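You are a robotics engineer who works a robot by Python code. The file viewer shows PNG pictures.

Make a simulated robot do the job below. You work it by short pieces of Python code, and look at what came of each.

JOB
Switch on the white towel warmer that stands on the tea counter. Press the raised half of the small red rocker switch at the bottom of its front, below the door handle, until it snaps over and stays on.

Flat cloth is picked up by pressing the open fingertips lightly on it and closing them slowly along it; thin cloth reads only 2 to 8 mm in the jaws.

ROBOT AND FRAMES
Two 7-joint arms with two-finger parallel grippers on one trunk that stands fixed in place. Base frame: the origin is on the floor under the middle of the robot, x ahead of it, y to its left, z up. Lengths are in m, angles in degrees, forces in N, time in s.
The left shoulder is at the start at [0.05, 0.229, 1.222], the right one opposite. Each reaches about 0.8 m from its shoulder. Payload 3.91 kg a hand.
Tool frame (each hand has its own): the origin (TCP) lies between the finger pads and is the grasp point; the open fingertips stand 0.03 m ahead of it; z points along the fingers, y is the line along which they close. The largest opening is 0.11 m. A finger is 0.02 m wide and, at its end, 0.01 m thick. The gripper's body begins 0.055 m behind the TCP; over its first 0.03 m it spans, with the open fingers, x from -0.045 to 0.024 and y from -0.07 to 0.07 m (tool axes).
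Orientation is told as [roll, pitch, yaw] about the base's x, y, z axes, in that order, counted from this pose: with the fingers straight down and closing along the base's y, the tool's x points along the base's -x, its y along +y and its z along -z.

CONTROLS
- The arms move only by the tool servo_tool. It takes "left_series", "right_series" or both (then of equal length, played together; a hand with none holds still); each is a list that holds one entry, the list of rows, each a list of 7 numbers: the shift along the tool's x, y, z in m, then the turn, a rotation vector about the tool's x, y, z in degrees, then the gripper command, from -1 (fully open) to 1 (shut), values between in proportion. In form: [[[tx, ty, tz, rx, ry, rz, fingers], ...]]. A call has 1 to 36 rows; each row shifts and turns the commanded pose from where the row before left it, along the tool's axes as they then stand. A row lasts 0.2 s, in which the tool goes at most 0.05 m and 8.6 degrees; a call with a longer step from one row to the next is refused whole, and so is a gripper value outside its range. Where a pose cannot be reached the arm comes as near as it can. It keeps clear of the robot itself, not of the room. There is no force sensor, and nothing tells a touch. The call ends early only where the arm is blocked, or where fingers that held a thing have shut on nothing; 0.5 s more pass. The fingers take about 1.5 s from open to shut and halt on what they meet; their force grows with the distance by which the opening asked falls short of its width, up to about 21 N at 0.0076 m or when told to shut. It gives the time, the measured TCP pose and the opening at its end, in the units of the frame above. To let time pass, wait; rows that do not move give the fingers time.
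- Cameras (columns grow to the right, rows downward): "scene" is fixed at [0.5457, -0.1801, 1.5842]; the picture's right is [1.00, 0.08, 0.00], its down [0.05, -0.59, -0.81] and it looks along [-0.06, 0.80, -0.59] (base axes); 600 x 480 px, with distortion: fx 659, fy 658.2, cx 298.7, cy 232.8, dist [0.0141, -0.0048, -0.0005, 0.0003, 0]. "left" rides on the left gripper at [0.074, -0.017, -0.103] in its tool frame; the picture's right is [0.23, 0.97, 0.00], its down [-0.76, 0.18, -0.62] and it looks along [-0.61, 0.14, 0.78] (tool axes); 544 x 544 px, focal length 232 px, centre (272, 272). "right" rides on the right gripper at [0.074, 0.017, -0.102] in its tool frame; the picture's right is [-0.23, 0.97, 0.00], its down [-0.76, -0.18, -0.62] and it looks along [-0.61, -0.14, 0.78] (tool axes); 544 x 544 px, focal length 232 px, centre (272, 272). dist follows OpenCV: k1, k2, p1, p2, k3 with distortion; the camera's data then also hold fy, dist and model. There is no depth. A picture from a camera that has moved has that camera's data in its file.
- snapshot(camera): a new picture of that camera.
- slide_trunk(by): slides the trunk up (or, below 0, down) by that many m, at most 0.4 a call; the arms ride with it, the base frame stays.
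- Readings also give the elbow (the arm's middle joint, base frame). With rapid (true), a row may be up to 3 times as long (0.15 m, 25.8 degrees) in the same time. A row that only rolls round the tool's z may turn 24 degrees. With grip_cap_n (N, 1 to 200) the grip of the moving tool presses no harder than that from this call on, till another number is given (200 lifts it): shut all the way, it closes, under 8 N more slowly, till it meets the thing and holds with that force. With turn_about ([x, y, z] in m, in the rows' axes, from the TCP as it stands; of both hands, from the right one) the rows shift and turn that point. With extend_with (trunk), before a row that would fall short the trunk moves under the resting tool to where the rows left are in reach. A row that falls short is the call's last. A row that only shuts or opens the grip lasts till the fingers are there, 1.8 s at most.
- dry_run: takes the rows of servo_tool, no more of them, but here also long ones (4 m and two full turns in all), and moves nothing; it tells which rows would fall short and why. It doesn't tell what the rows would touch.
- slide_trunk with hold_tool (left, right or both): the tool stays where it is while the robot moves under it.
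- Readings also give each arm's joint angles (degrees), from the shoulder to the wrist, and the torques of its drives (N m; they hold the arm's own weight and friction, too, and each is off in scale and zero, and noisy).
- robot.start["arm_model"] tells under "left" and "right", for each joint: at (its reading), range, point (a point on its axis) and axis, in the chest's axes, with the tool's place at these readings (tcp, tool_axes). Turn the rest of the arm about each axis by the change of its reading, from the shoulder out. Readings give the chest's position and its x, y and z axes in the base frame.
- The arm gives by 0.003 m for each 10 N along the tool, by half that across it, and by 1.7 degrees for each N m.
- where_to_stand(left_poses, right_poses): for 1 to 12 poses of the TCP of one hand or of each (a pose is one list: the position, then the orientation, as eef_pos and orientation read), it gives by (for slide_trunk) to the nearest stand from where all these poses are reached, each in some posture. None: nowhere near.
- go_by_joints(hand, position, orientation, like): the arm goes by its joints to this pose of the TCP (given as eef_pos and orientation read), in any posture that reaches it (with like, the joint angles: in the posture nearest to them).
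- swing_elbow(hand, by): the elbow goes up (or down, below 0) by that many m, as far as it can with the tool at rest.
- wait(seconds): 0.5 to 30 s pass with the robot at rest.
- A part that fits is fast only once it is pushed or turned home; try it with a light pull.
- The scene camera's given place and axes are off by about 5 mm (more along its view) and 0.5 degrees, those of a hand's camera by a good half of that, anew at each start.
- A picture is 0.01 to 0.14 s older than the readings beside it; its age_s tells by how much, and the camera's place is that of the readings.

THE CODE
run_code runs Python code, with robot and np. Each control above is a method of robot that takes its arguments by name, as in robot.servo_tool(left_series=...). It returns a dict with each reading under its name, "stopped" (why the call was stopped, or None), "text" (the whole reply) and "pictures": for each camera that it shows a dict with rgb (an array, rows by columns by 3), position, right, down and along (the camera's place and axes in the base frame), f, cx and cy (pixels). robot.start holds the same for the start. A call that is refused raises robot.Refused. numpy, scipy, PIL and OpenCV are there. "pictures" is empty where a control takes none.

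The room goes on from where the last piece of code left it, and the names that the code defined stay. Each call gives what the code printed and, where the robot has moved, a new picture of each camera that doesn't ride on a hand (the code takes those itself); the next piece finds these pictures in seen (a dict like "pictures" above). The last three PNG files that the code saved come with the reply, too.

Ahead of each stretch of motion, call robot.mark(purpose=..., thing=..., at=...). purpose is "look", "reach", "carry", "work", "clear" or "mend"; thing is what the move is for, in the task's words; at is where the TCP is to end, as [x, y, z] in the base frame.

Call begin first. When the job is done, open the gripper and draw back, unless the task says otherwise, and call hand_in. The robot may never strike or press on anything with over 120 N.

Request:
begin()

```text
The code runs in /workdir/runs/start0.
t: 0.0
left_eef_pos: [0.3516, 0.4523, 1.178]
left_orientation: [0.1, -0.1, 0.1]
left_gripper_width: 0.1101
left_joint angles: [4.9, 112.5, 4.8, 105.0, 114.2, -93.3, 15.8]
left_joint torques: [7.56, 14.07, 9.29, -2.43, -0.14, -0.05, -0.04]
left_elbow: [0.061, 0.5151, 1.3425]
right_eef_pos: [0.4112, 0.0721, 1.0988]
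right_orientation: [0.0, -0.1, 0.0]
right_gripper_width: 0.1099
right_joint angles: [87.5, 1.0, -75.0, 85.9, -93.7, 104.8, -96.0]
right_joint torques: [12.25, -0.16, 4.11, 0.57, 0.05, 0.01, -0.09]
right_elbow: [0.3623, -0.2145, 1.2143]
trunk travel left (down, up): [-0.442, 0.061]
chest position: [0.0007, 0.0002, 1.222]
chest axes: [[1.0, 0.0, 0.0], [0.0, 1.0, 0.0], [0.0, 0.0, 1.0]]
at 0 s; pictures: scene
```

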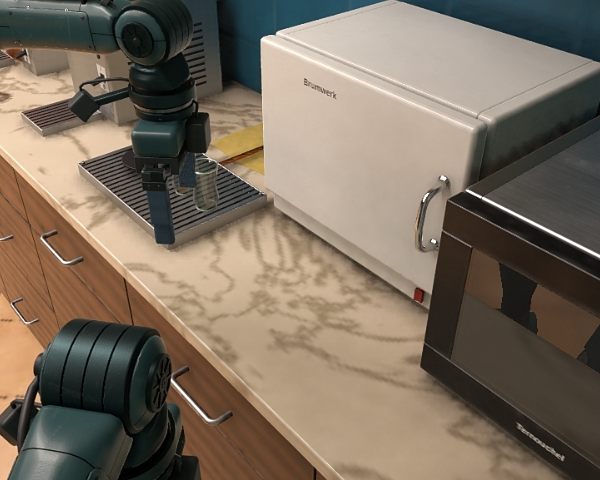

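```python
from PIL import Image
import json
print(robot.start.keys())
print(robot.start['arm_model'])
pics={}
for c in ['scene','left','right']:
    r=robot.snapshot(camera=c)
    p=r['pictures'][c]; pics[c]=p
    print(c,{k:v for k,v in p.items() if k!='rgb'})
Image.fromarray(pics['left']['rgb']).resize((1088,1088),Image.LANCZOS).save('l.png')
Image.fromarray(pics['right']['rgb']).resize((1088,1088),Image.LANCZOS).save('r.png')
Image.fromarray(pics['scene']['rgb']).crop((370,240,470,340)).resize((1000,1000),Image.BICUBIC).save('s.png')
```

```text
dict_keys(['stopped', 'text', 't', 'left_eef_pos', 'left_orientation', 'left_gripper_width', 'left_joint angles', 'left_joint torques', 'left_elbow', 'right_eef_pos', 'right_orientation', 'right_gripper_width', 'right_joint angles', 'right_joint torques', 'right_elbow', 'trunk travel left (down, up)', 'chest position', 'chest axes', 'pictures', 'arm_model'])
{'left': {'at': [4.89, 112.47, 4.84, 105.03, 114.22, -93.29, 15.84], 'range': [[-66.0, 170.0], [-23.0, 147.0], [-147.0, 147.0], [2.0, 144.0], [-164.0, 164.0], [-115.0, 115.0], [-172.0, 172.0]], 'point': [[0.05, 0.1646, 0.0], [0.05, 0.229, 0.0], [0.047, 0.3149, 0.0354], [0.0596, 0.5148, 0.1213], [0.1564, 0.5065, 0.1351], [0.3524, 0.4513, 0.147], [0.3524, 0.4513, 0.092]], 'axis': [[0.0, -1.0, 0.0], [0.9964, 0.0, 0.0852], [0.0326, -0.9241, -0.3808], [0.1625, 0.3808, -0.9103], [-0.9609, 0.2708, -0.0582], [-0.2712, -0.9625, -0.0004], [-0.001, -0.0001, 1.0]], 'slides': [False, False, False, False, False, False, False], 'tcp': [0.3526, 0.4513, -0.043], 'tool_axes': [[-1.0, -0.0018, -0.001], [-0.0018, 1.0, 0.0001], [0.001, 0.0001, -1.0]]}, 'right': {'at': [87.51, 1.02, -74.96, 85.87, -93.67, 104.75, -95.96], 'range': [[-66.0, 170.0], [-23.0, 147.0], [-147.0, 147.0], [2.0, 144.0],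 [-164.0, 164.0], [-115.0, 115.0], [-172.0, 172.0]], 'point': [[0.05, -0.1646, 0.0], [0.05, -0.229, 0.0], [0.1429, -0.2307, -0.004], [0.3602, -0.2152, -0.0083], [0.3897, -0.1246, 0.0149], [0.4102, 0.0716, 0.0669], [0.4102, 0.0716, 0.0119]], 'axis': [[0.0, -1.0, 0.0], [-0.0434, 0.0, -0.9991], [0.9989, -0.0178, -0.0434], [0.0373, -0.2594, 0.965], [0.1003, 0.9618, 0.2547], [-0.9946, 0.1037, 0.0], [0.0, 0.0, -1.0]], 'slides': [False, False, False, False, False, False, False], 'tcp': [0.4102, 0.0716, -0.1231], 'tool_axes': [[-1.0, -0.0001, 0.0], [-0.0001, 1.0, 0.0], [0.0, 0.0, -1.0]]}}
scene {'position': array([ 0.5457, -0.1801,  1.5842]), 'right': array([0.9969, 0.0789, 0.    ]), 'down': array([ 0.0466, -0.5884, -0.8072]), 'along': array([-0.0637,  0.8047, -0.5902]), 'f': 659.0, 'cx': 298.7, 'cy': 232.8, 'fy': 658.2, 'dist': array([ 0.0141, -0.0048, -0.0005,  0.0003,  0.    ]), 'model': 'radial', 'age_s': 0.061}
left {'position': array([0.2793, 0.4329, 1.2795]), 'right': array([-2.291e-01,  9.734e-01, -7.000e-04]), 'down': array([0.7607, 0.1795, 0.6239]), 'along': array([ 0.6074,  0.1424, -0.7816]), 'f': 232.2, 'cx': 272.0, 'cy': 272.0, 'age_s': 0.035}
right {'position': array([0.3369, 0.0886, 1.2022]), 'right': array([ 2.267e-01,  9.740e-01, -7.000e-04]), 'down': array([ 0.7613, -0.1767,  0.6238]), 'along': array([ 0.6075, -0.1419, -0.7816]), 'f': 232.2, 'cx': 272.0, 'cy': 272.0, 'age_s': 0.033}
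at 0 s; pictures: l.png, r.png, s.png
```

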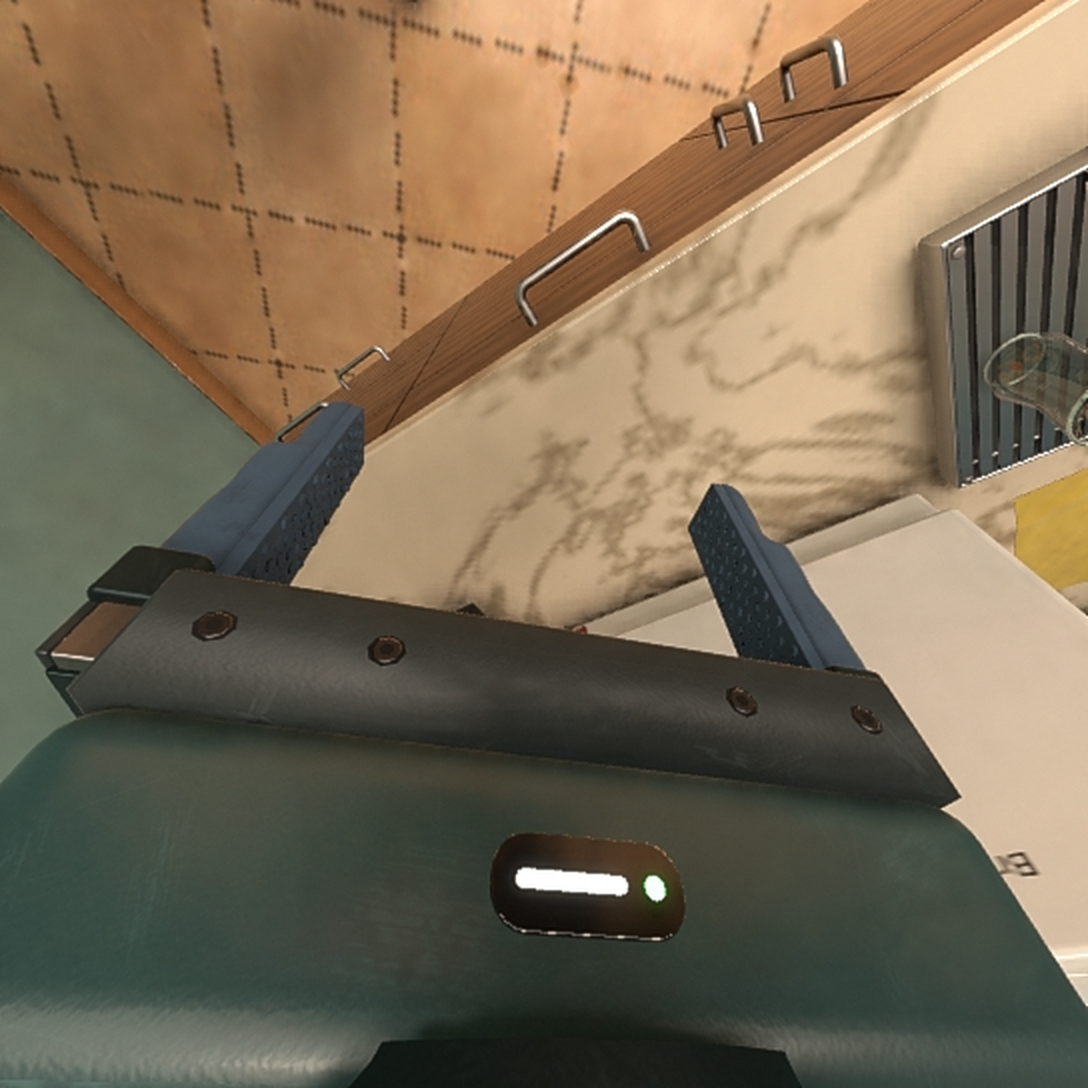

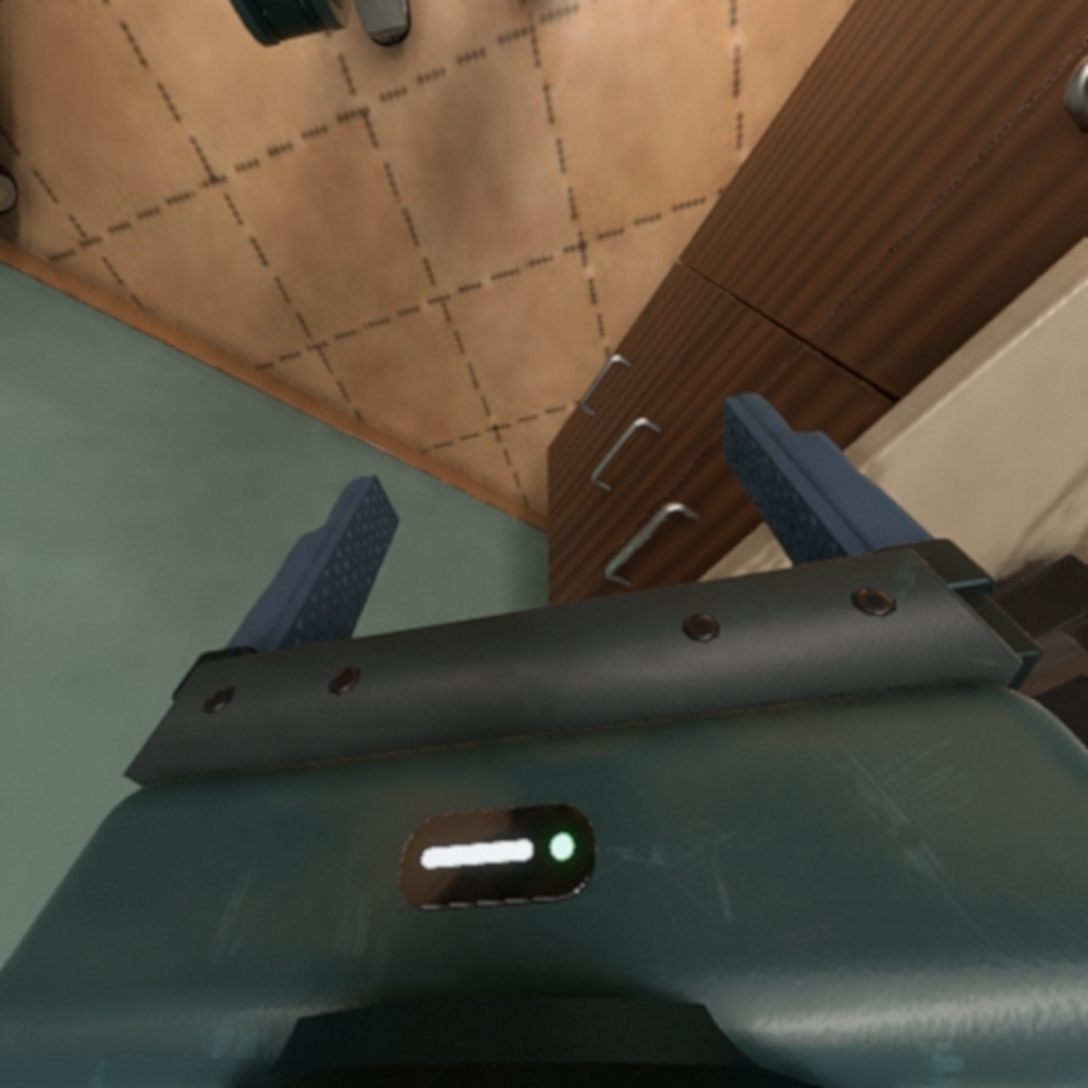

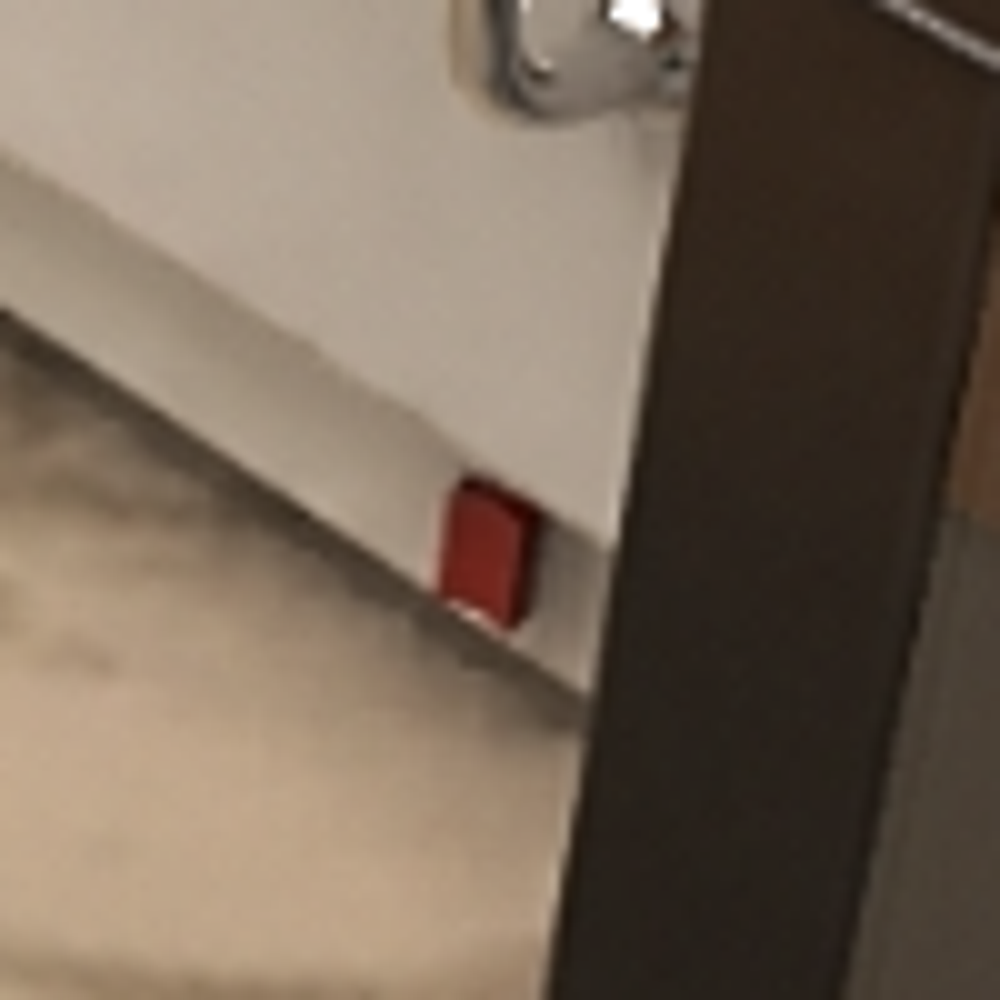

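```python
import cv2
def crop(p,box,s,name,grid=10):
    im=Image.fromarray(p['rgb']).crop(box).resize(((box[2]-box[0])*s,(box[3]-box[1])*s),Image.BICUBIC)
    from PIL import ImageDraw
    d=ImageDraw.Draw(im)
    for x in range((box[0]//grid+1)*grid,box[2],grid):
        X=(x+.5-box[0])*s; d.line([X,0,X,8],fill=(0,255,255)); d.text((X+2,8),str(x),fill=(0,255,255))
    for y in range((box[1]//grid+1)*grid,box[3],grid):
        Y=(y+.5-box[1])*s; d.line([0,Y,8,Y],fill=(0,255,255)); d.text((10,Y-5),str(y),fill=(0,255,255))
    im.save(name)
crop(pics['left'],(220,200,544,360),4,'l.png',20)
crop(pics['scene'],(60,120,330,290),5,'s.png',20)
crop(pics['scene'],(240,0,600,480),3,'s2.png',20)
```

```text
at 0 s; pictures: l.png, s.png, s2.png
```

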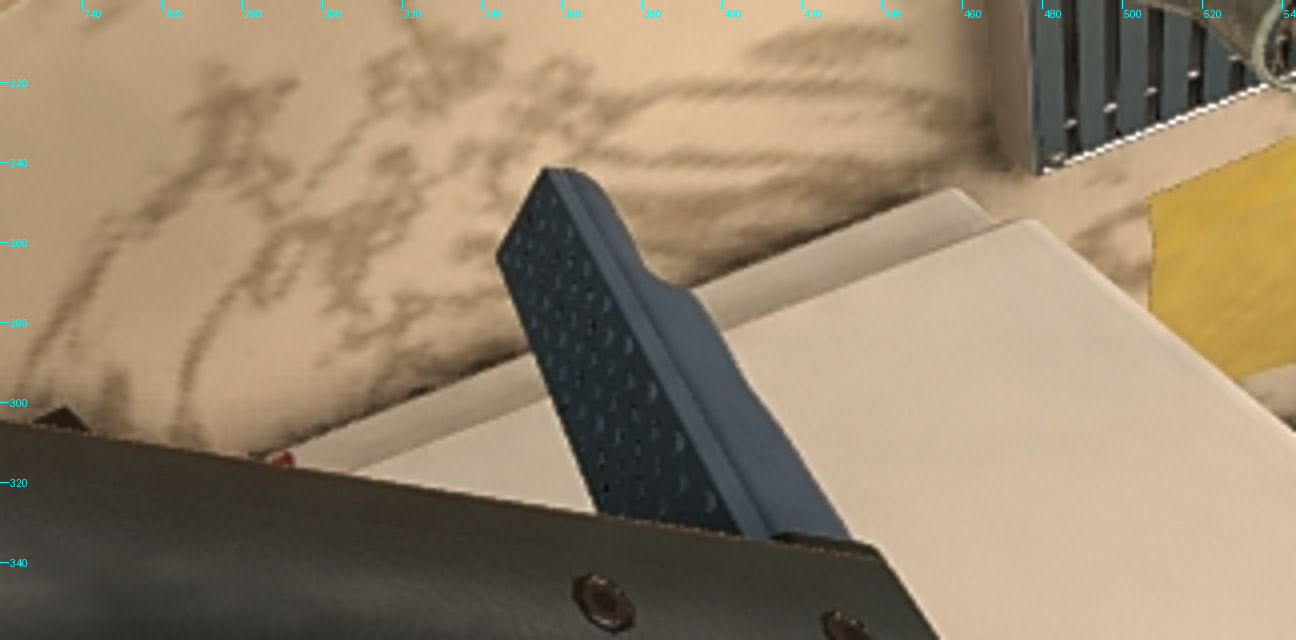

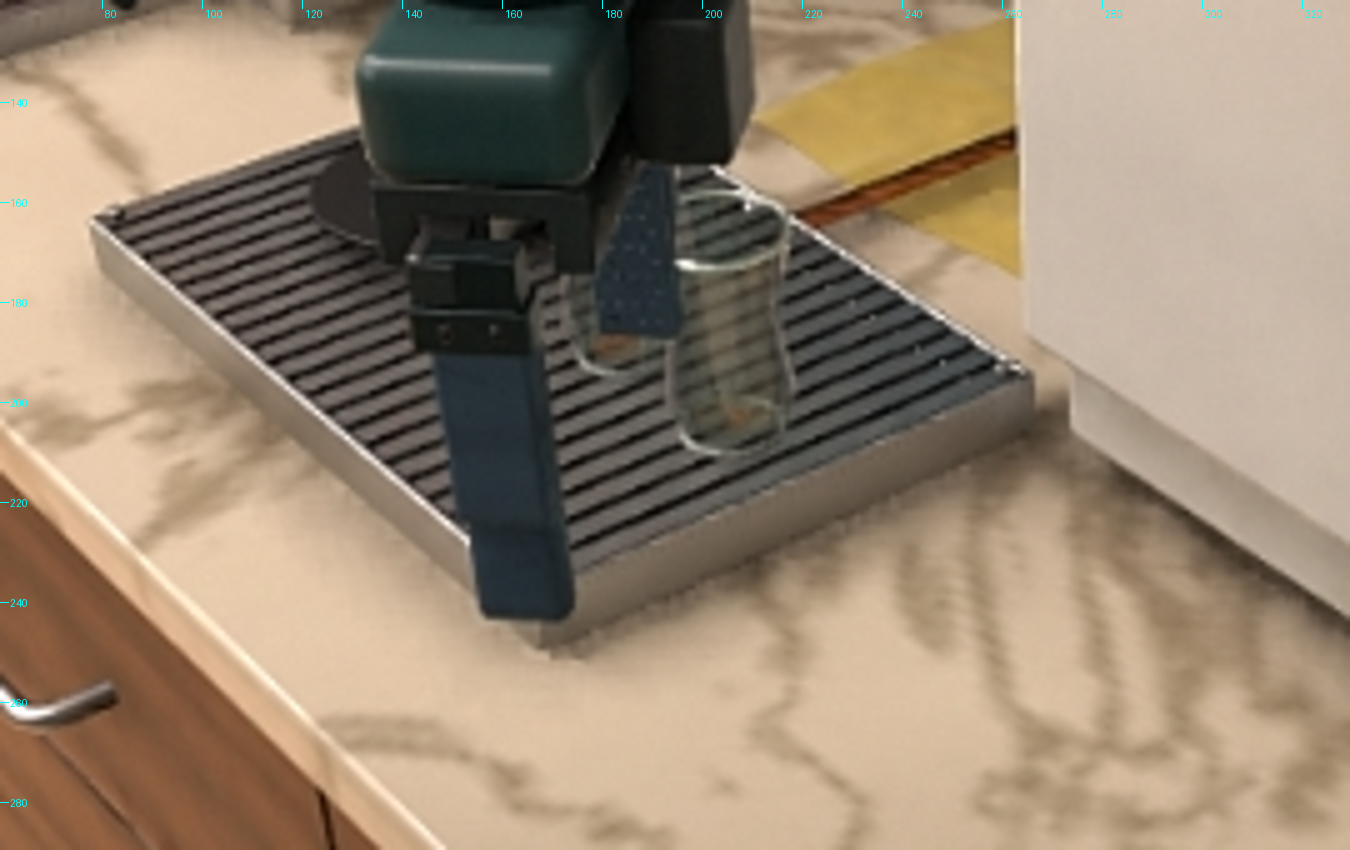

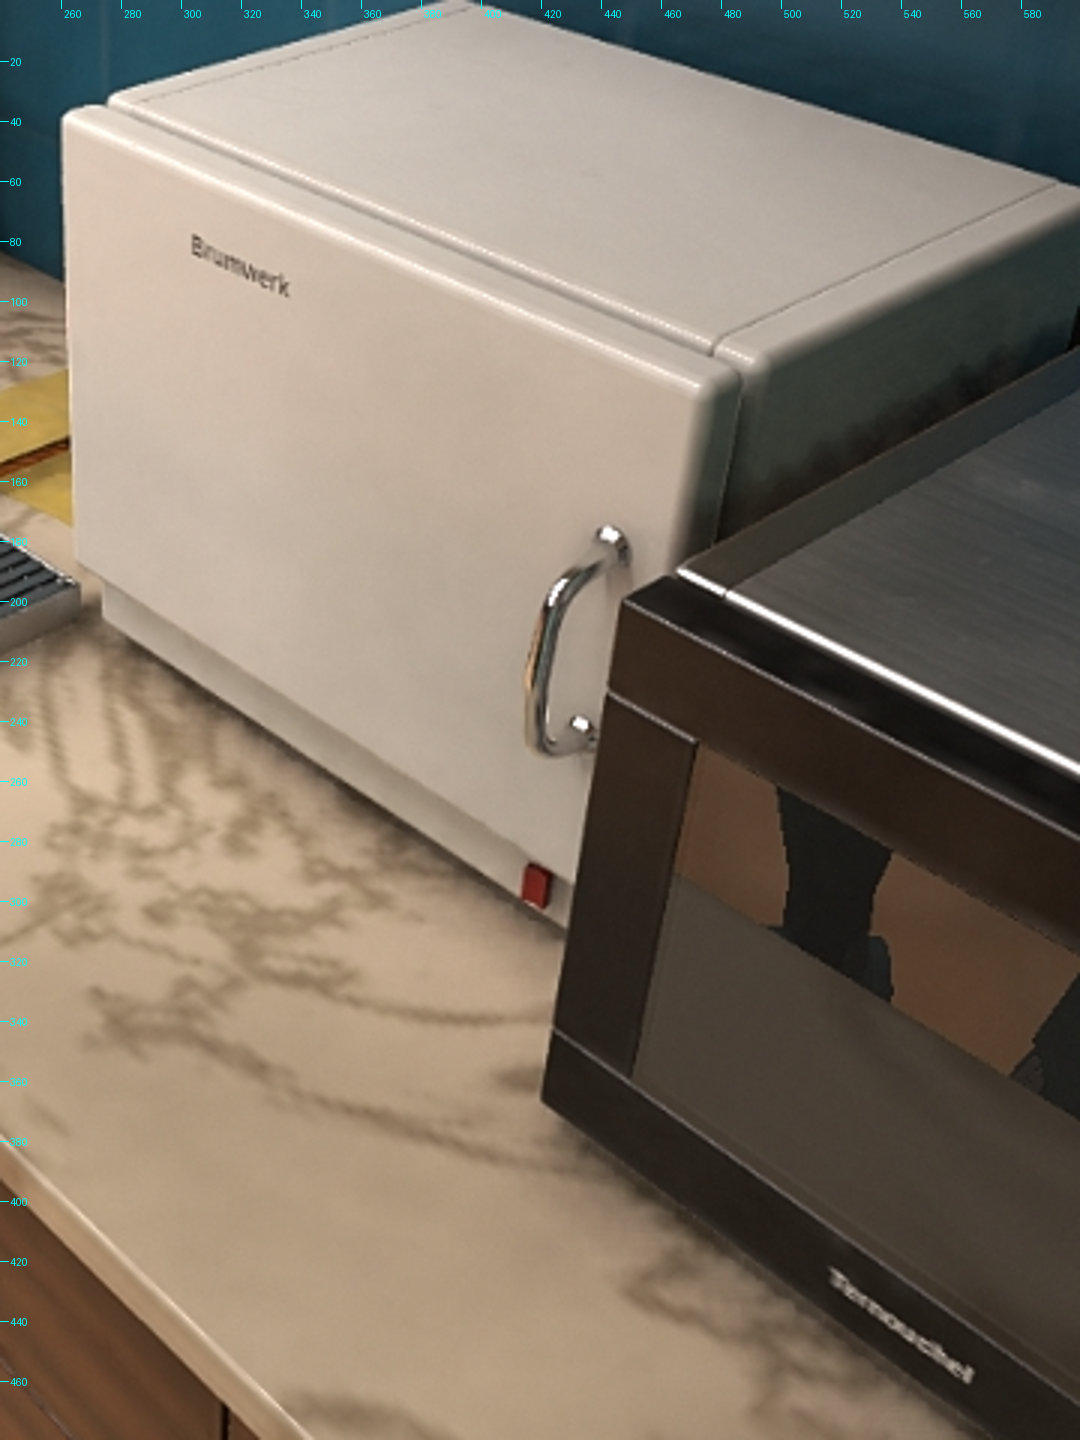

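```python
def ray(p,uv):
    if 'dist' in p:
        K=np.array([[p['f'],0,p['cx']],[0,p['fy'],p['cy']],[0,0,1]])
        x,y=cv2.undistortPoints(np.array([[uv]],float),K,np.array(p['dist']))[0,0]
    else:
        x=(uv[0]-p['cx'])/p['f']; y=(uv[1]-p['cy'])/p['f']
    d=np.array(p['along'])+x*np.array(p['right'])+y*np.array(p['down'])
    return np.array(p['position'],float), d/np.linalg.norm(d)
def tri(*rs):
    A=np.zeros((3,3));b=np.zeros(3)
    for o,d in rs:
        M=np.eye(3)-np.outer(d,d);A+=M;b+=M@o
    X=np.linalg.solve(A,b)
    return X,[round(float(np.linalg.norm(np.cross(X-o,d))),4) for o,d in rs]
def proj(p,X):
    v=np.array(X)-p['position']; z=v@p['along']; x=v@p['right']/z; y=v@p['down']/z
    if 'dist' in p:
        k1,k2,p1,p2,k3=p['dist']; r2=x*x+y*y; k=1+k1*r2+k2*r2*r2
        x,y=x*k+2*p1*x*y+p2*(r2+2*x*x), y*k+p1*(r2+2*y*y)+2*p2*x*y
        return np.array([p['cx']+p['f']*x,p['cy']+p['fy']*y])
    return np.array([p['cx']+p['f']*x,p['cy']+p['f']*y])
def onz(p,uv,z):
    o,d=ray(p,uv); return o+d*(z-o[2])/d[2]
np.set_printoptions(precision=4,suppress=True)
S,L=pics['scene'],pics['left']
pairs={'base BL':((273.5,206),(458,246.5)),'door BL':((265,187.5),(477,254.5)),'tray far':((266,194),(479.5,243)),'switch bot':((416,300),(291,313)),'mw BL':((420.3,366),(236,301)),'B':((305,81.5),(511,432))}
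for k,(a,b) in pairs.items():
    print(k,*tri(ray(S,a),ray(L,b)))
```

```text
base BL [0.4223 0.8135 0.9168] [0.0031, 0.0031]
door BL [0.4094 0.804  0.9632] [0.004, 0.004]
tray far [0.4051 0.839  0.9244] [0.0018, 0.0018]
switch bot [0.6626 0.5671 0.9227] [0.0008, 0.0008]
mw BL [0.6603 0.4402 0.9165] [0.0002, 0.0002]
B [0.4833 0.7208 1.198 ] [0.0015, 0.0015]
at 0 s; pictures: none, as the robot has not moved
```

```python
def ang(a,b,z,p=S):
    A,B=onz(p,a,z),onz(p,b,z); return A,B,np.degrees(np.arctan2(*(B-A)[[1,0]]))
print('base bottom',ang((273.5,206),(428,309),0.917))
print('door top',ang((262,39),(472,128),1.22))
print('base bottom L',ang((458,246.5),(295,311),0.917,L))
print('mw bottom',ang((420.3,366),(570,479),0.9165))
print('mw top',ang((465,190),(599,258),1.17))
print('counter',ang((60,204),(343,479),0.90))
a=np.radians(-46); u=np.array([np.cos(a),np.sin(a),0]); n=np.array([-u[1],u[0],0]); Z=np.array([0,0,1.])
O=np.array([0.6626,0.5671,0])
def loc(X): return np.array([(X-O)@u,(X-O)@n,X[2]])
def onn(p,uv,nn):
    o,d=ray(p,uv); return o+d*(nn-(o-O)@n)/(d@n)
def onu(p,uv,uu):
    o,d=ray(p,uv); return o+d*(uu-(o-O)@u)/(d@u)
for k,(a_,b) in pairs.items(): print(k,loc(tri(ray(S,a_),ray(L,b))[0]))
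for nm,uv in {'h top':(444,181),'h bot':(436,244),'door TR':(472,129),'door bot':(430,294)}.items():
    print(nm,loc(onn(S,uv,-0.02)))
crop(S,(50,0,250,260),4,'s.png',20)
crop(S,(400,160,470,320),8,'s2.png',10)
```

```text
base bottom (array([0.4215, 0.8083, 0.917 ]), array([0.6795, 0.5539, 0.917 ]), np.float64(-44.591698589003784))
door top (array([0.4086, 0.8243, 1.22  ]), array([0.696 , 0.5444, 1.22  ]), np.float64(-44.24022193255726))
base bottom L (array([0.4243, 0.8174, 0.917 ]), array([0.6609, 0.5769, 0.917 ]), np.float64(-45.47708688462169))
mw bottom (array([0.6604, 0.4405, 0.9165]), array([0.8173, 0.2827, 0.9165]), np.float64(-45.16800756024018))
mw top (array([0.6878, 0.4844, 1.17  ]), array([0.8064, 0.3654, 1.17  ]), np.float64(-45.089284079991515))
counter (array([0.0202, 0.8084, 0.9   ]), array([0.5615, 0.2728, 0.9   ]), np.float64(-44.69848636893243))
base BL [-0.3442 -0.0017  0.9168]
door BL [-0.3463 -0.0176  0.9632]
tray far [-0.3744  0.0036  0.9244]
switch bot [-0.      0.      0.9227]
mw BL [ 0.0897 -0.0898  0.9165]
B [-0.2351 -0.0222  1.198 ]
h top [ 0.0317 -0.02    1.1532]
h bot [ 0.0343 -0.02    1.0566]
door TR [ 0.059  -0.02    1.2357]
door bot [ 0.0372 -0.02    0.9704]
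at 0 s; pictures: s.png, s2.png
```

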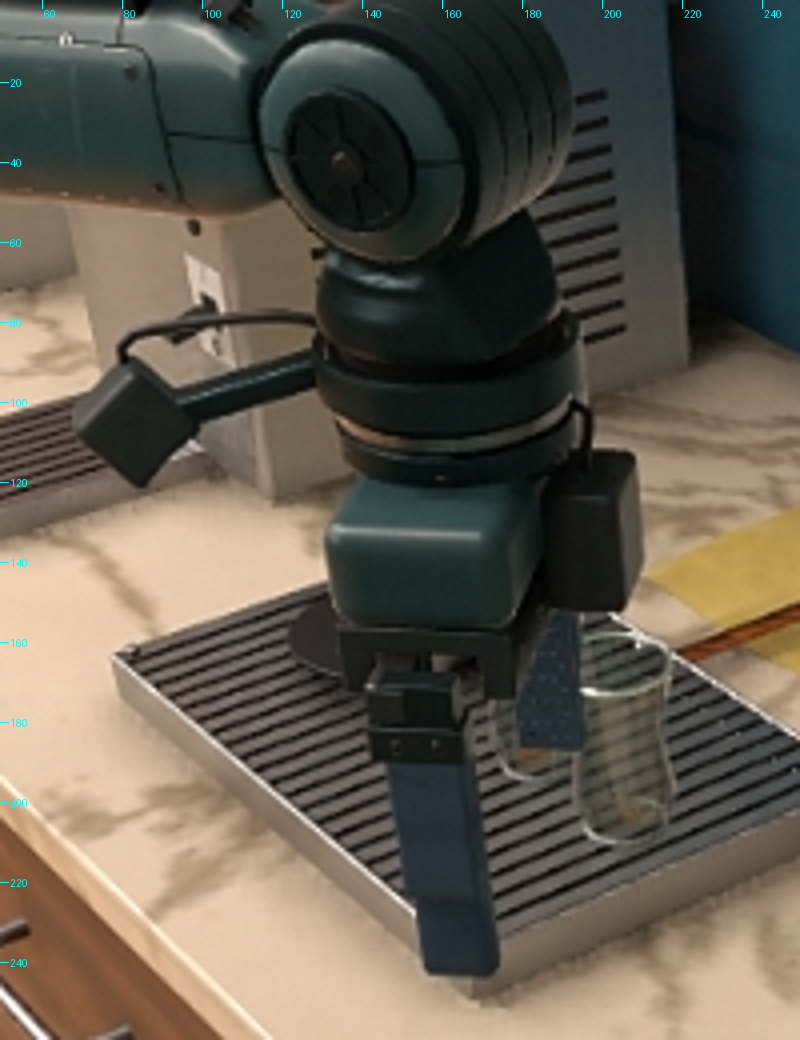

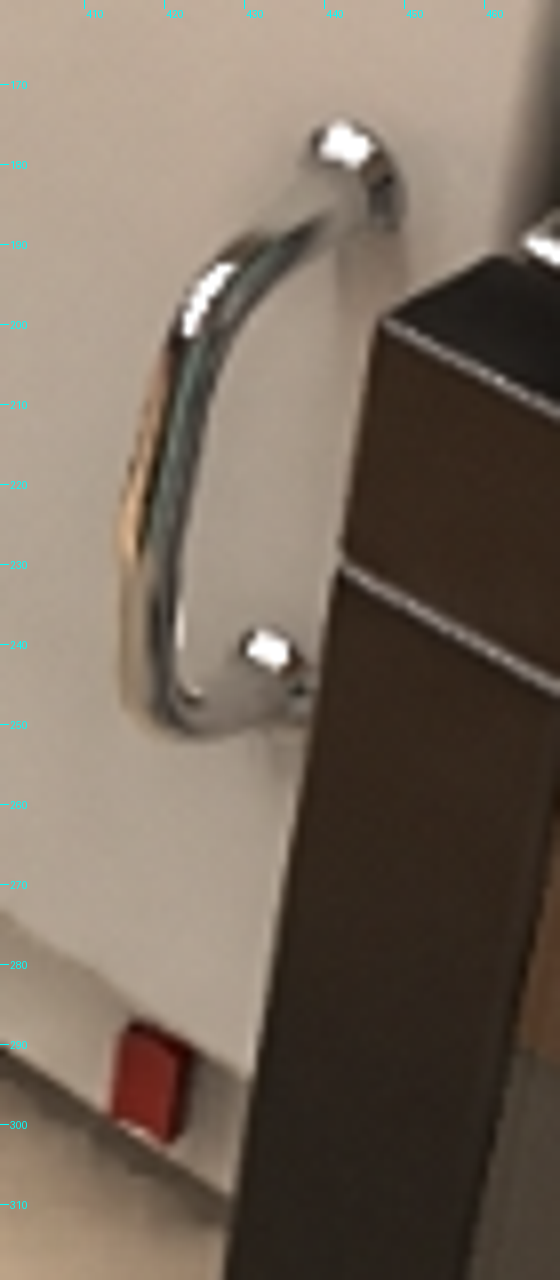

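```python
from scipy.spatial.transform import Rotation as Rot, Slerp
from scipy.ndimage import map_coordinates, gaussian_filter
a=np.radians(-45); u=np.array([np.cos(a),np.sin(a),0]); n=np.array([-u[1],u[0],0])
def W(uu,nn,z): return O+uu*u+nn*n+z*Z
def samp(p,X):
    uv=proj(p,X.reshape(-1,3)); g=p['rgb'].astype(float).mean(2)
    return map_coordinates(g,[uv[1],uv[0]],order=1).reshape(X.shape[:2])
UU,NN=np.meshgrid(np.arange(-0.3,-0.05,0.002),np.arange(-0.25,-0.09,0.002))
for z in np.arange(0.88,0.925,0.004):
    X=O+UU[...,None]*u+NN[...,None]*n+z*Z
    A,B=samp(S,X),samp(L,X); A-=gaussian_filter(A,8);B-=gaussian_filter(B,8)
    print(round(z,3),round(np.corrcoef(A.ravel(),B.ravel())[0,1],3),end=' | ')
R0=np.diag([-1.,1,-1])
def Rof(o): return Rot.from_euler('xyz',o,degrees=True).as_matrix()@R0
def rows_for(p0,Ra,poses,g):
    rows=[];p=np.array(p0);R=Ra
    for i,(q,Q) in enumerate(poses):
        rows.append([*(R.T@(q-p)),*Rot.from_matrix(R.T@Q).as_rotvec(degrees=True), g[i] if hasattr(g,'__len__') else g]); p,R=q,Q
    return [[[float(x) for x in r] for r in rows]]
ori=[0,-57,37]
Rp=Rof(ori); print('\n',Rp)
edge=np.array([-0.009,0,0.03])
press=W(0,0.002,0.942)-Rp@edge
stand=W(-0.012,-0.075,0.965)-Rp@edge
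print(press,stand)
print(robot.where_to_stand(left_poses=[[*press,*ori],[*stand,*ori]])['text'])
p0=np.array(robot.start['left_eef_pos']);Ra=Rof(robot.start['left_orientation'])
print(loc(p0))
N=14
sl=Slerp([0,1],Rot.from_matrix([Ra,Rp]))
ss=[(1-np.cos(np.pi*(i+1)/N))/2 for i in range(N)]
poses=[(p0+(stand-p0)*s,sl(s).as_matrix()) for s in ss]
print(robot.dry_run(left_series=rows_for(p0,Ra,poses+[(press,Rp)],1))['text'])
```

```text
0.88 0.061 | 0.884 0.138 | 0.888 0.301 | 0.892 0.532 | 0.896 0.764 | 0.9 0.834 | 0.904 0.64 | 0.908 0.388 | 0.912 0.212 | 0.916 0.099 | 0.92 0.026 | 0.924 -0.009 | 
 [[-0.435  -0.6018  0.6698]
 [-0.3278  0.7986  0.5047]
 [-0.8387  0.     -0.5446]]
[0.64   0.5504 0.9508] [0.5771 0.5045 0.9738]
by: -0.1
[-0.1387 -0.3011  1.178 ]
left hand would fall short: row 15 (row 15: joint 1, 2 at its end (1 is at the shoulder); short by 0.045 m and 0.0 degrees; another posture of the arm reaches the last pose; with extend_with the robot looks for a place from which the rows are in reach)
at 0 s; pictures: scene
```

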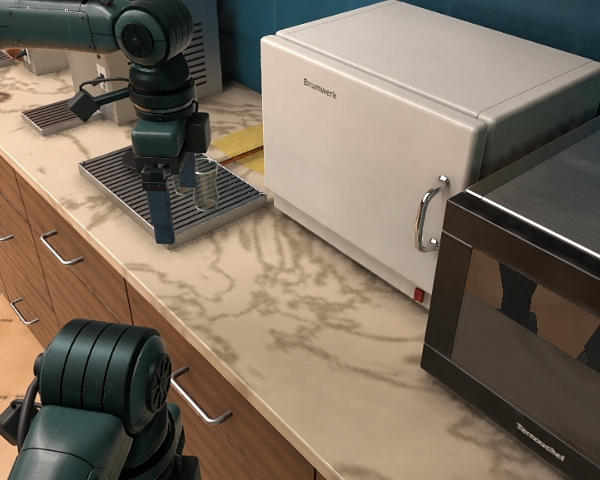

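```python
from scipy.optimize import least_squares
M=robot.start['arm_model']['left']; q0=np.array(M['at']); rng=np.array(M['range'])
def fk(q,cz=1.222):
    R=np.eye(3);t=np.zeros(3);pts=[]
    for i in range(7):
        P=np.array(M['point'][i]);ax=np.array(M['axis'][i]);ax/=np.linalg.norm(ax)
        pts.append(R@P+t)
        Ri=Rot.from_rotvec(ax*np.radians(q[i]-q0[i])).as_matrix()
        t=R@(P-Ri@P)+t;R=R@Ri
    c=np.array([0.0007,0.0002,cz])
    return R@np.array(M['tcp'])+t+c,R@np.array(M['tool_axes']).T,np.array(pts)+c
def ik(p,Q,qi,cz=1.222,w=1e-5,fix=None):
    def f(q):
        P,R,_=fk(q,cz); r=[*(P-p),*(0.3*Rot.from_matrix(R.T@Q).as_rotvec()),*(w*(q-qi))]
        if fix: r.append(1e-3*(q[fix[0]]-fix[1]))
        return r
    s=least_squares(f,np.clip(qi,rng[:,0]+.01,rng[:,1]-.01),bounds=(rng[:,0],rng[:,1]))
    return s.x,np.linalg.norm(s.fun[:6])
q=q0.copy()
for P,Q in poses+[(press,Rp)]:
    q,e=ik(P,Q,q); print(q.round(0),round(e,4),fk(q)[2][3])
for cz in [1.222,1.122]:
  for j2 in [20,30,40,50,60]:
    for nm,P in [('stand',stand),('press',press)]:
        q,e=ik(P,Rp,np.array([60,j2,-50,50,0,0,0.]),cz,fix=(1,j2)); q2,e2=ik(P,Rp,np.array([60,j2,50,50,90,-30,0.]),cz,fix=(1,j2))
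        print(cz,j2,nm,q.round(0),round(e,4),fk(q,cz)[2][3],q2.round(0),round(e2,4),fk(q2,cz)[2][3])
```

```text
[  6. 112.   4. 106. 113. -93.  16.] 0.0 [0.0591 0.5163 1.3404]
[  5. 111.   4. 106. 111. -90.  18.] 0.0 [0.0608 0.5174 1.3375]
[  4. 111.   3. 107. 108. -86.  21.] 0.0 [0.0638 0.519  1.333 ]
[  1. 110.   3. 107. 103. -80.  25.] 0.0 [0.0685 0.5207 1.3277]
[ -3. 109.   4. 108.  97. -73.  30.] 0.0 [0.0759 0.5219 1.323 ]
[ -9. 109.   5. 108.  89. -65.  38.] 0.0 [0.0873 0.5215 1.3207]
[-18. 110.   8. 108.  80. -56.  49.] 0.0 [0.1044 0.5187 1.3209]
[-29. 113.  12. 106.  69. -49.  63.] 0.0 [0.1272 0.5139 1.3199]
[-40. 115.  17. 104.  56. -45.  78.] 0.0 [0.1528 0.508  1.3133]
[-51. 117.  22. 100.  44. -45.  92.] 0.0 [0.1776 0.5011 1.3022]
[-59. 120.  27.  96.  35. -45. 103.] 0.0 [0.1991 0.4935 1.29  ]
[-65. 122.  29.  93.  30. -46. 111.] 0.0 [0.2155 0.4863 1.279 ]
[-66. 127.  25.  91.  27. -45. 120.] 0.0 [0.234  0.4722 1.2838]
[-66. 129.  23.  90.  26. -45. 124.] 0.0 [0.2423 0.4648 1.2874]
[-66. 147.   0.  74.  29. -24. 145.] 0.0377 [0.2964 0.398  1.3095]
1.222 20 stand [ 23.  20.  13.  90.  -8. -63.  24.] 0.0 [0.1807 0.3393 0.9623] [ 23.  20.  13.  90.  -8. -63.  24.] 0.0 [0.1807 0.3393 0.9623]
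1.222 20 press [ 37.  20.  15.  63. -10. -49.  19.] 0.0 [0.2397 0.34   1.0018] [ 37.  20.  15.  63. -10. -49.  19.] 0.0 [0.2397 0.34   1.0018]
1.222 30 stand [ 21.  30.   3.  90.  -3. -64.  35.] 0.0 [0.1664 0.385  0.9795] [ 21.  30.   3.  90.  -3. -64.  35.] 0.0 [0.1664 0.385  0.9795]
1.222 30 press [ 36.  30.  -2.  63.  -2. -50.  33.] 0.0 [0.2231 0.3838 1.015 ] [ 36.  30.  -2.  63.  -2. -50.  33.] 0.0 [0.2232 0.3837 1.0149]
1.222 40 stand [ 22.  40.  -8.  90.   2. -64.  47.] 0.0 [0.1579 0.4263 1.0072] [ 22.  40.  -8.  90.   2. -64.  47.] 0.0 [0.1579 0.4263 1.0072]
1.222 40 press [ 38.  40. -20.  63.   6. -50.  46.] 0.0 [0.2139 0.4233 1.0426] [ 38.  40. -20.  63.   6. -50.  46.] 0.0 [0.2139 0.4232 1.0425]
1.222 50 stand [ 25.  50. -21.  90.   8. -63.  59.] 0.0 [0.1557 0.462  1.0451] [ 25.  50. -21.  90.   8. -63.  59.] 0.0 [0.1556 0.462  1.0451]
1.222 50 press [ 47.  50. -46.  63.  15. -47.  63.] 0.0 [0.214  0.4573 1.0887] [ 47.  50. -46.  63.  15. -47.  63.] 0.0 [0.214  0.4573 1.0886]
1.222 60 stand [ 36.  60. -42.  90.  13. -61.  72.] 0.0 [0.1613 0.4909 1.0964] [ 36.  60. -42.  90.  13. -61.  72.] 0.0 [0.1612 0.4908 1.0962]
1.222 60 press [ 70.  56. -90.  63.  25. -42.  83.] 0.001 [0.2295 0.4746 1.1565] [ 70.  56. -89.  63.  25. -42.  83.] 0.001 [0.2293 0.4746 1.1559]
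1.122 20 stand [ 33.  20.  15.  95.  -7. -78.  16.] 0.0 [0.2248 0.34   0.8899] [ 33.  20.  15.  95.  -7. -78.  16.] 0.0 [0.2249 0.34   0.8899]
1.122 20 press [ 44.  20.  17.  71.  -9. -63.  12.] 0.0 [0.2653 0.3406 0.927 ] [ 44.  20.  17.  71.  -9. -63.  12.] 0.0 [0.2653 0.3406 0.927 ]
1.122 30 stand [ 31.  30.   6.  95.  -0. -78.  26.] 0.0 [0.2057 0.386  0.9032] [ 31.  30.   6.  95.  -0. -78.  26.] 0.0 [0.2057 0.386  0.9032]
1.122 30 press [ 42.  30.   3.  71.  -0. -64.  24.] 0.0 [0.245  0.3851 0.9364] [ 42.  30.   3.  71.  -0. -64.  24.] 0.0 [0.245  0.3851 0.9364]
1.122 40 stand [ 31.  40.  -3.  95.   7. -78.  37.] 0.0 [0.1897 0.4276 0.9276] [ 31.  40.  -3.  95.   7. -78.  37.] 0.0 [0.1897 0.4276 0.9275]
1.122 40 press [ 43.  40. -12.  71.   9. -63.  35.] 0.0 [0.2288 0.4253 0.9598] [ 43.  40. -12.  71.   9. -63.  35.] 0.0 [0.2288 0.4253 0.9597]
1.122 50 stand [ 33.  50. -14.  95.  14. -76.  47.] 0.0 [0.1775 0.4635 0.9622] [ 33.  50. -14.  95.  14. -76.  47.] 0.0 [0.1775 0.4634 0.9622]
1.122 50 press [ 49.  50. -31.  71.  18. -61.  48.] 0.0 [0.2174 0.46   0.9978] [ 49.  50. -31.  71.  18. -61.  48.] 0.0 [0.2174 0.4599 0.9977]
1.122 60 stand [ 40.  60. -31.  95.  20. -73.  59.] 0.0 [0.1695 0.4926 1.008 ] [ 40.  60. -31.  95.  20. -73.  59.] 0.0 [0.1695 0.4925 1.0079]
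1.122 60 press [ 70.  60. -72.  71.  31. -54.  65.] 0.0 [0.2143 0.488  1.0698] [ 70.  60. -71.  71.  31. -54.  65.] 0.0 [0.2142 0.4878 1.0685]
at 0 s; pictures: none, as the robot has not moved
```

```python
hp=[[x,y,0.03] for x in(-.01,.01) for y in(-.065,.065)]+[[x,y,z] for x in(-.048,.024) for y in(-.07,.07) for z in(-.055,-.1)]+[[x,y,z] for x,z in((.097,-.11),(.078,-.09),(.08,-.135)) for y in(-.035,0)]
hp=np.array(hp)
stand=W(-0.016,-0.10,0.985)-Rp@edge
qs,e=ik(stand,Rp,np.array([25,52,-21,90,8,-63,59.]),fix=(1,55)); print(stand,qs,e)
for s in np.linspace(0,1,11):
    P,R,J=fk(q0+(qs-q0)*s); H=np.array([loc(P+R@h) for h in hp])
    print(round(s,1),loc(P),'u',H[:,0].min().round(3),H[:,0].max().round(3),'nmax',H[:,1].max().round(3),'zmin',H[:,2].min().round(3),'elb',loc(J[3]))
qs2,e=ik(stand,Rp,np.array([25,52,-21,90,8,-63,59.]),fix=(1,48)); print(qs2)
for s in np.linspace(0,1,11):
    P,R,J=fk(q0+(qs2-q0)*s); H=np.array([loc(P+R@h) for h in hp])
    print(round(s,1),loc(P),'u',H[:,0].min().round(3),H[:,0].max().round(3),'nmax',H[:,1].max().round(3),'zmin',H[:,2].min().round(3),'elb',loc(J[3]))
```

```text
[0.5566 0.4896 0.9938] [ 24.2373  54.9989 -23.2245  97.7896  10.0428 -68.2721  62.9362] 3.232598481541951e-07
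0.0 [-0.137  -0.3004  1.179 ] u -0.206 -0.054 nmax -0.217 zmin 1.149 elb [-0.3891 -0.4627  1.3433]
0.1 [-0.1473 -0.2674  1.1541] u -0.218 -0.063 nmax -0.192 zmin 1.12 elb [-0.3971 -0.4554  1.3136]
0.2 [-0.1544 -0.2375  1.1286] u -0.228 -0.071 nmax -0.172 zmin 1.091 elb [-0.4013 -0.4488  1.2831]
0.3 [-0.1574 -0.2109  1.1031] u -0.232 -0.074 nmax -0.155 zmin 1.064 elb [-0.4018 -0.4429  1.2522]
0.4 [-0.1555 -0.1876  1.0785] u -0.231 -0.073 nmax -0.142 zmin 1.039 elb [-0.3984 -0.438   1.2214]
0.5 [-0.1481 -0.1679  1.0554] u -0.223 -0.067 nmax -0.127 zmin 1.016 elb [-0.3913 -0.4339  1.1912]
0.6 [-0.1347 -0.1519  1.0349] u -0.21 -0.056 nmax -0.113 zmin 0.996 elb [-0.3805 -0.4308  1.1618]
0.7 [-0.1151 -0.1397  1.0176] u -0.191 -0.038 nmax -0.102 zmin 0.981 elb [-0.3662 -0.4288  1.1338]
0.8 [-0.0893 -0.1317  1.0046] u -0.167 -0.015 nmax -0.094 zmin 0.971 elb [-0.3486 -0.4279  1.1075]
0.9 [-0.0575 -0.1282  0.9964] u -0.137 0.013 nmax -0.09 zmin 0.967 elb [-0.3281 -0.4283  1.0833]
1.0 [-0.0202 -0.1298  0.9938] u -0.103 0.048 nmax -0.09 zmin 0.969 elb [-0.3048 -0.4299  1.0615]
[ 20.4982  48.0021 -13.6163  97.7894   6.5501 -69.3718  54.8687]
0.0 [-0.137  -0.3004  1.179 ] u -0.206 -0.054 nmax -0.217 zmin 1.149 elb [-0.3891 -0.4627  1.3433]
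0.1 [-0.1447 -0.267   1.1543] u -0.216 -0.062 nmax -0.191 zmin 1.12 elb [-0.3971 -0.454   1.3103]
0.2 [-0.1493 -0.2366  1.1291] u -0.225 -0.067 nmax -0.17 zmin 1.092 elb [-0.401  -0.4467  1.2763]
0.3 [-0.15   -0.2094  1.104 ] u -0.228 -0.068 nmax -0.153 zmin 1.066 elb [-0.4007 -0.4408  1.2418]
0.4 [-0.1464 -0.1858  1.0797] u -0.226 -0.066 nmax -0.139 zmin 1.041 elb [-0.3961 -0.4364  1.2074]
0.5 [-0.138 -0.166  1.057] u -0.218 -0.059 nmax -0.122 zmin 1.018 elb [-0.3874 -0.4336  1.1736]
0.6 [-0.1246 -0.1502  1.0365] u -0.205 -0.047 nmax -0.108 zmin 0.999 elb [-0.3748 -0.4325  1.141 ]
0.7 [-0.1059 -0.1384  1.0192] u -0.186 -0.031 nmax -0.097 zmin 0.984 elb [-0.3583 -0.4331  1.11  ]
0.8 [-0.0821 -0.1309  1.0058] u -0.163 -0.009 nmax -0.091 zmin 0.973 elb [-0.3383 -0.4355  1.0811]
0.9 [-0.0533 -0.128   0.9971] u -0.135 0.017 nmax -0.089 zmin 0.968 elb [-0.3152 -0.4398  1.0547]
1.0 [-0.0202 -0.1298  0.9938] u -0.103 0.048 nmax -0.09 zmin 0.969 elb [-0.2894 -0.4459  1.0313]
at 0 s; pictures: none, as the robot has not moved
```

```python
robot.mark(purpose="reach",thing="red rocker switch of the towel warmer",at=[float(x) for x in stand])
r=robot.go_by_joints(hand="left",position=[float(x) for x in stand],orientation=ori,like=[float(x) for x in qs])
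print(r['text'])
L1=robot.snapshot(camera='left')['pictures']['left']
crop(L1,(0,0,544,544),2,'l.png',50)
c=proj(L1,W(0,0,0.935)).round().astype(int);print(c)
crop(L1,(c[0]-40,c[1]-40,c[0]+40,c[1]+40),12,'l2.png',5)
```

```text
t: 2.9
left_eef_pos: [0.5569, 0.49, 0.9944]
left_orientation: [0.0, -56.7, 37.2]
left_gripper_width: 0.1101
left_joint angles: [24.7, 54.7, -23.3, 97.5, 10.1, -68.6, 62.6]
left_joint torques: [12.59, 10.83, 9.25, 5.46, -0.95, 0.33, 0.0]
left_elbow: [0.1448, 0.4779, 1.0621]
right_eef_pos: [0.4112, 0.0721, 1.0987]
right_orientation: [0.0, -0.1, 0.0]
right_gripper_width: 0.1099
right_joint angles: [87.4, 1.0, -75.0, 85.9, -93.7, 104.7, -96.0]
right_joint torques: [12.2, 0.39, 4.45, 0.58, 0.03, 0.01, -0.06]
right_elbow: [0.3584, -0.2125, 1.2143]
trunk travel left (down, up): [-0.442, 0.061]
chest position: [-0.0002, -0.0008, 1.2231]
chest axes: [[1.0, 0.0, 0.0], [0.0, 1.0, 0.0001], [0.0, -0.0001, 1.0]]
[266 202]
at 3 s; pictures: scene, l.png, l2.png
```

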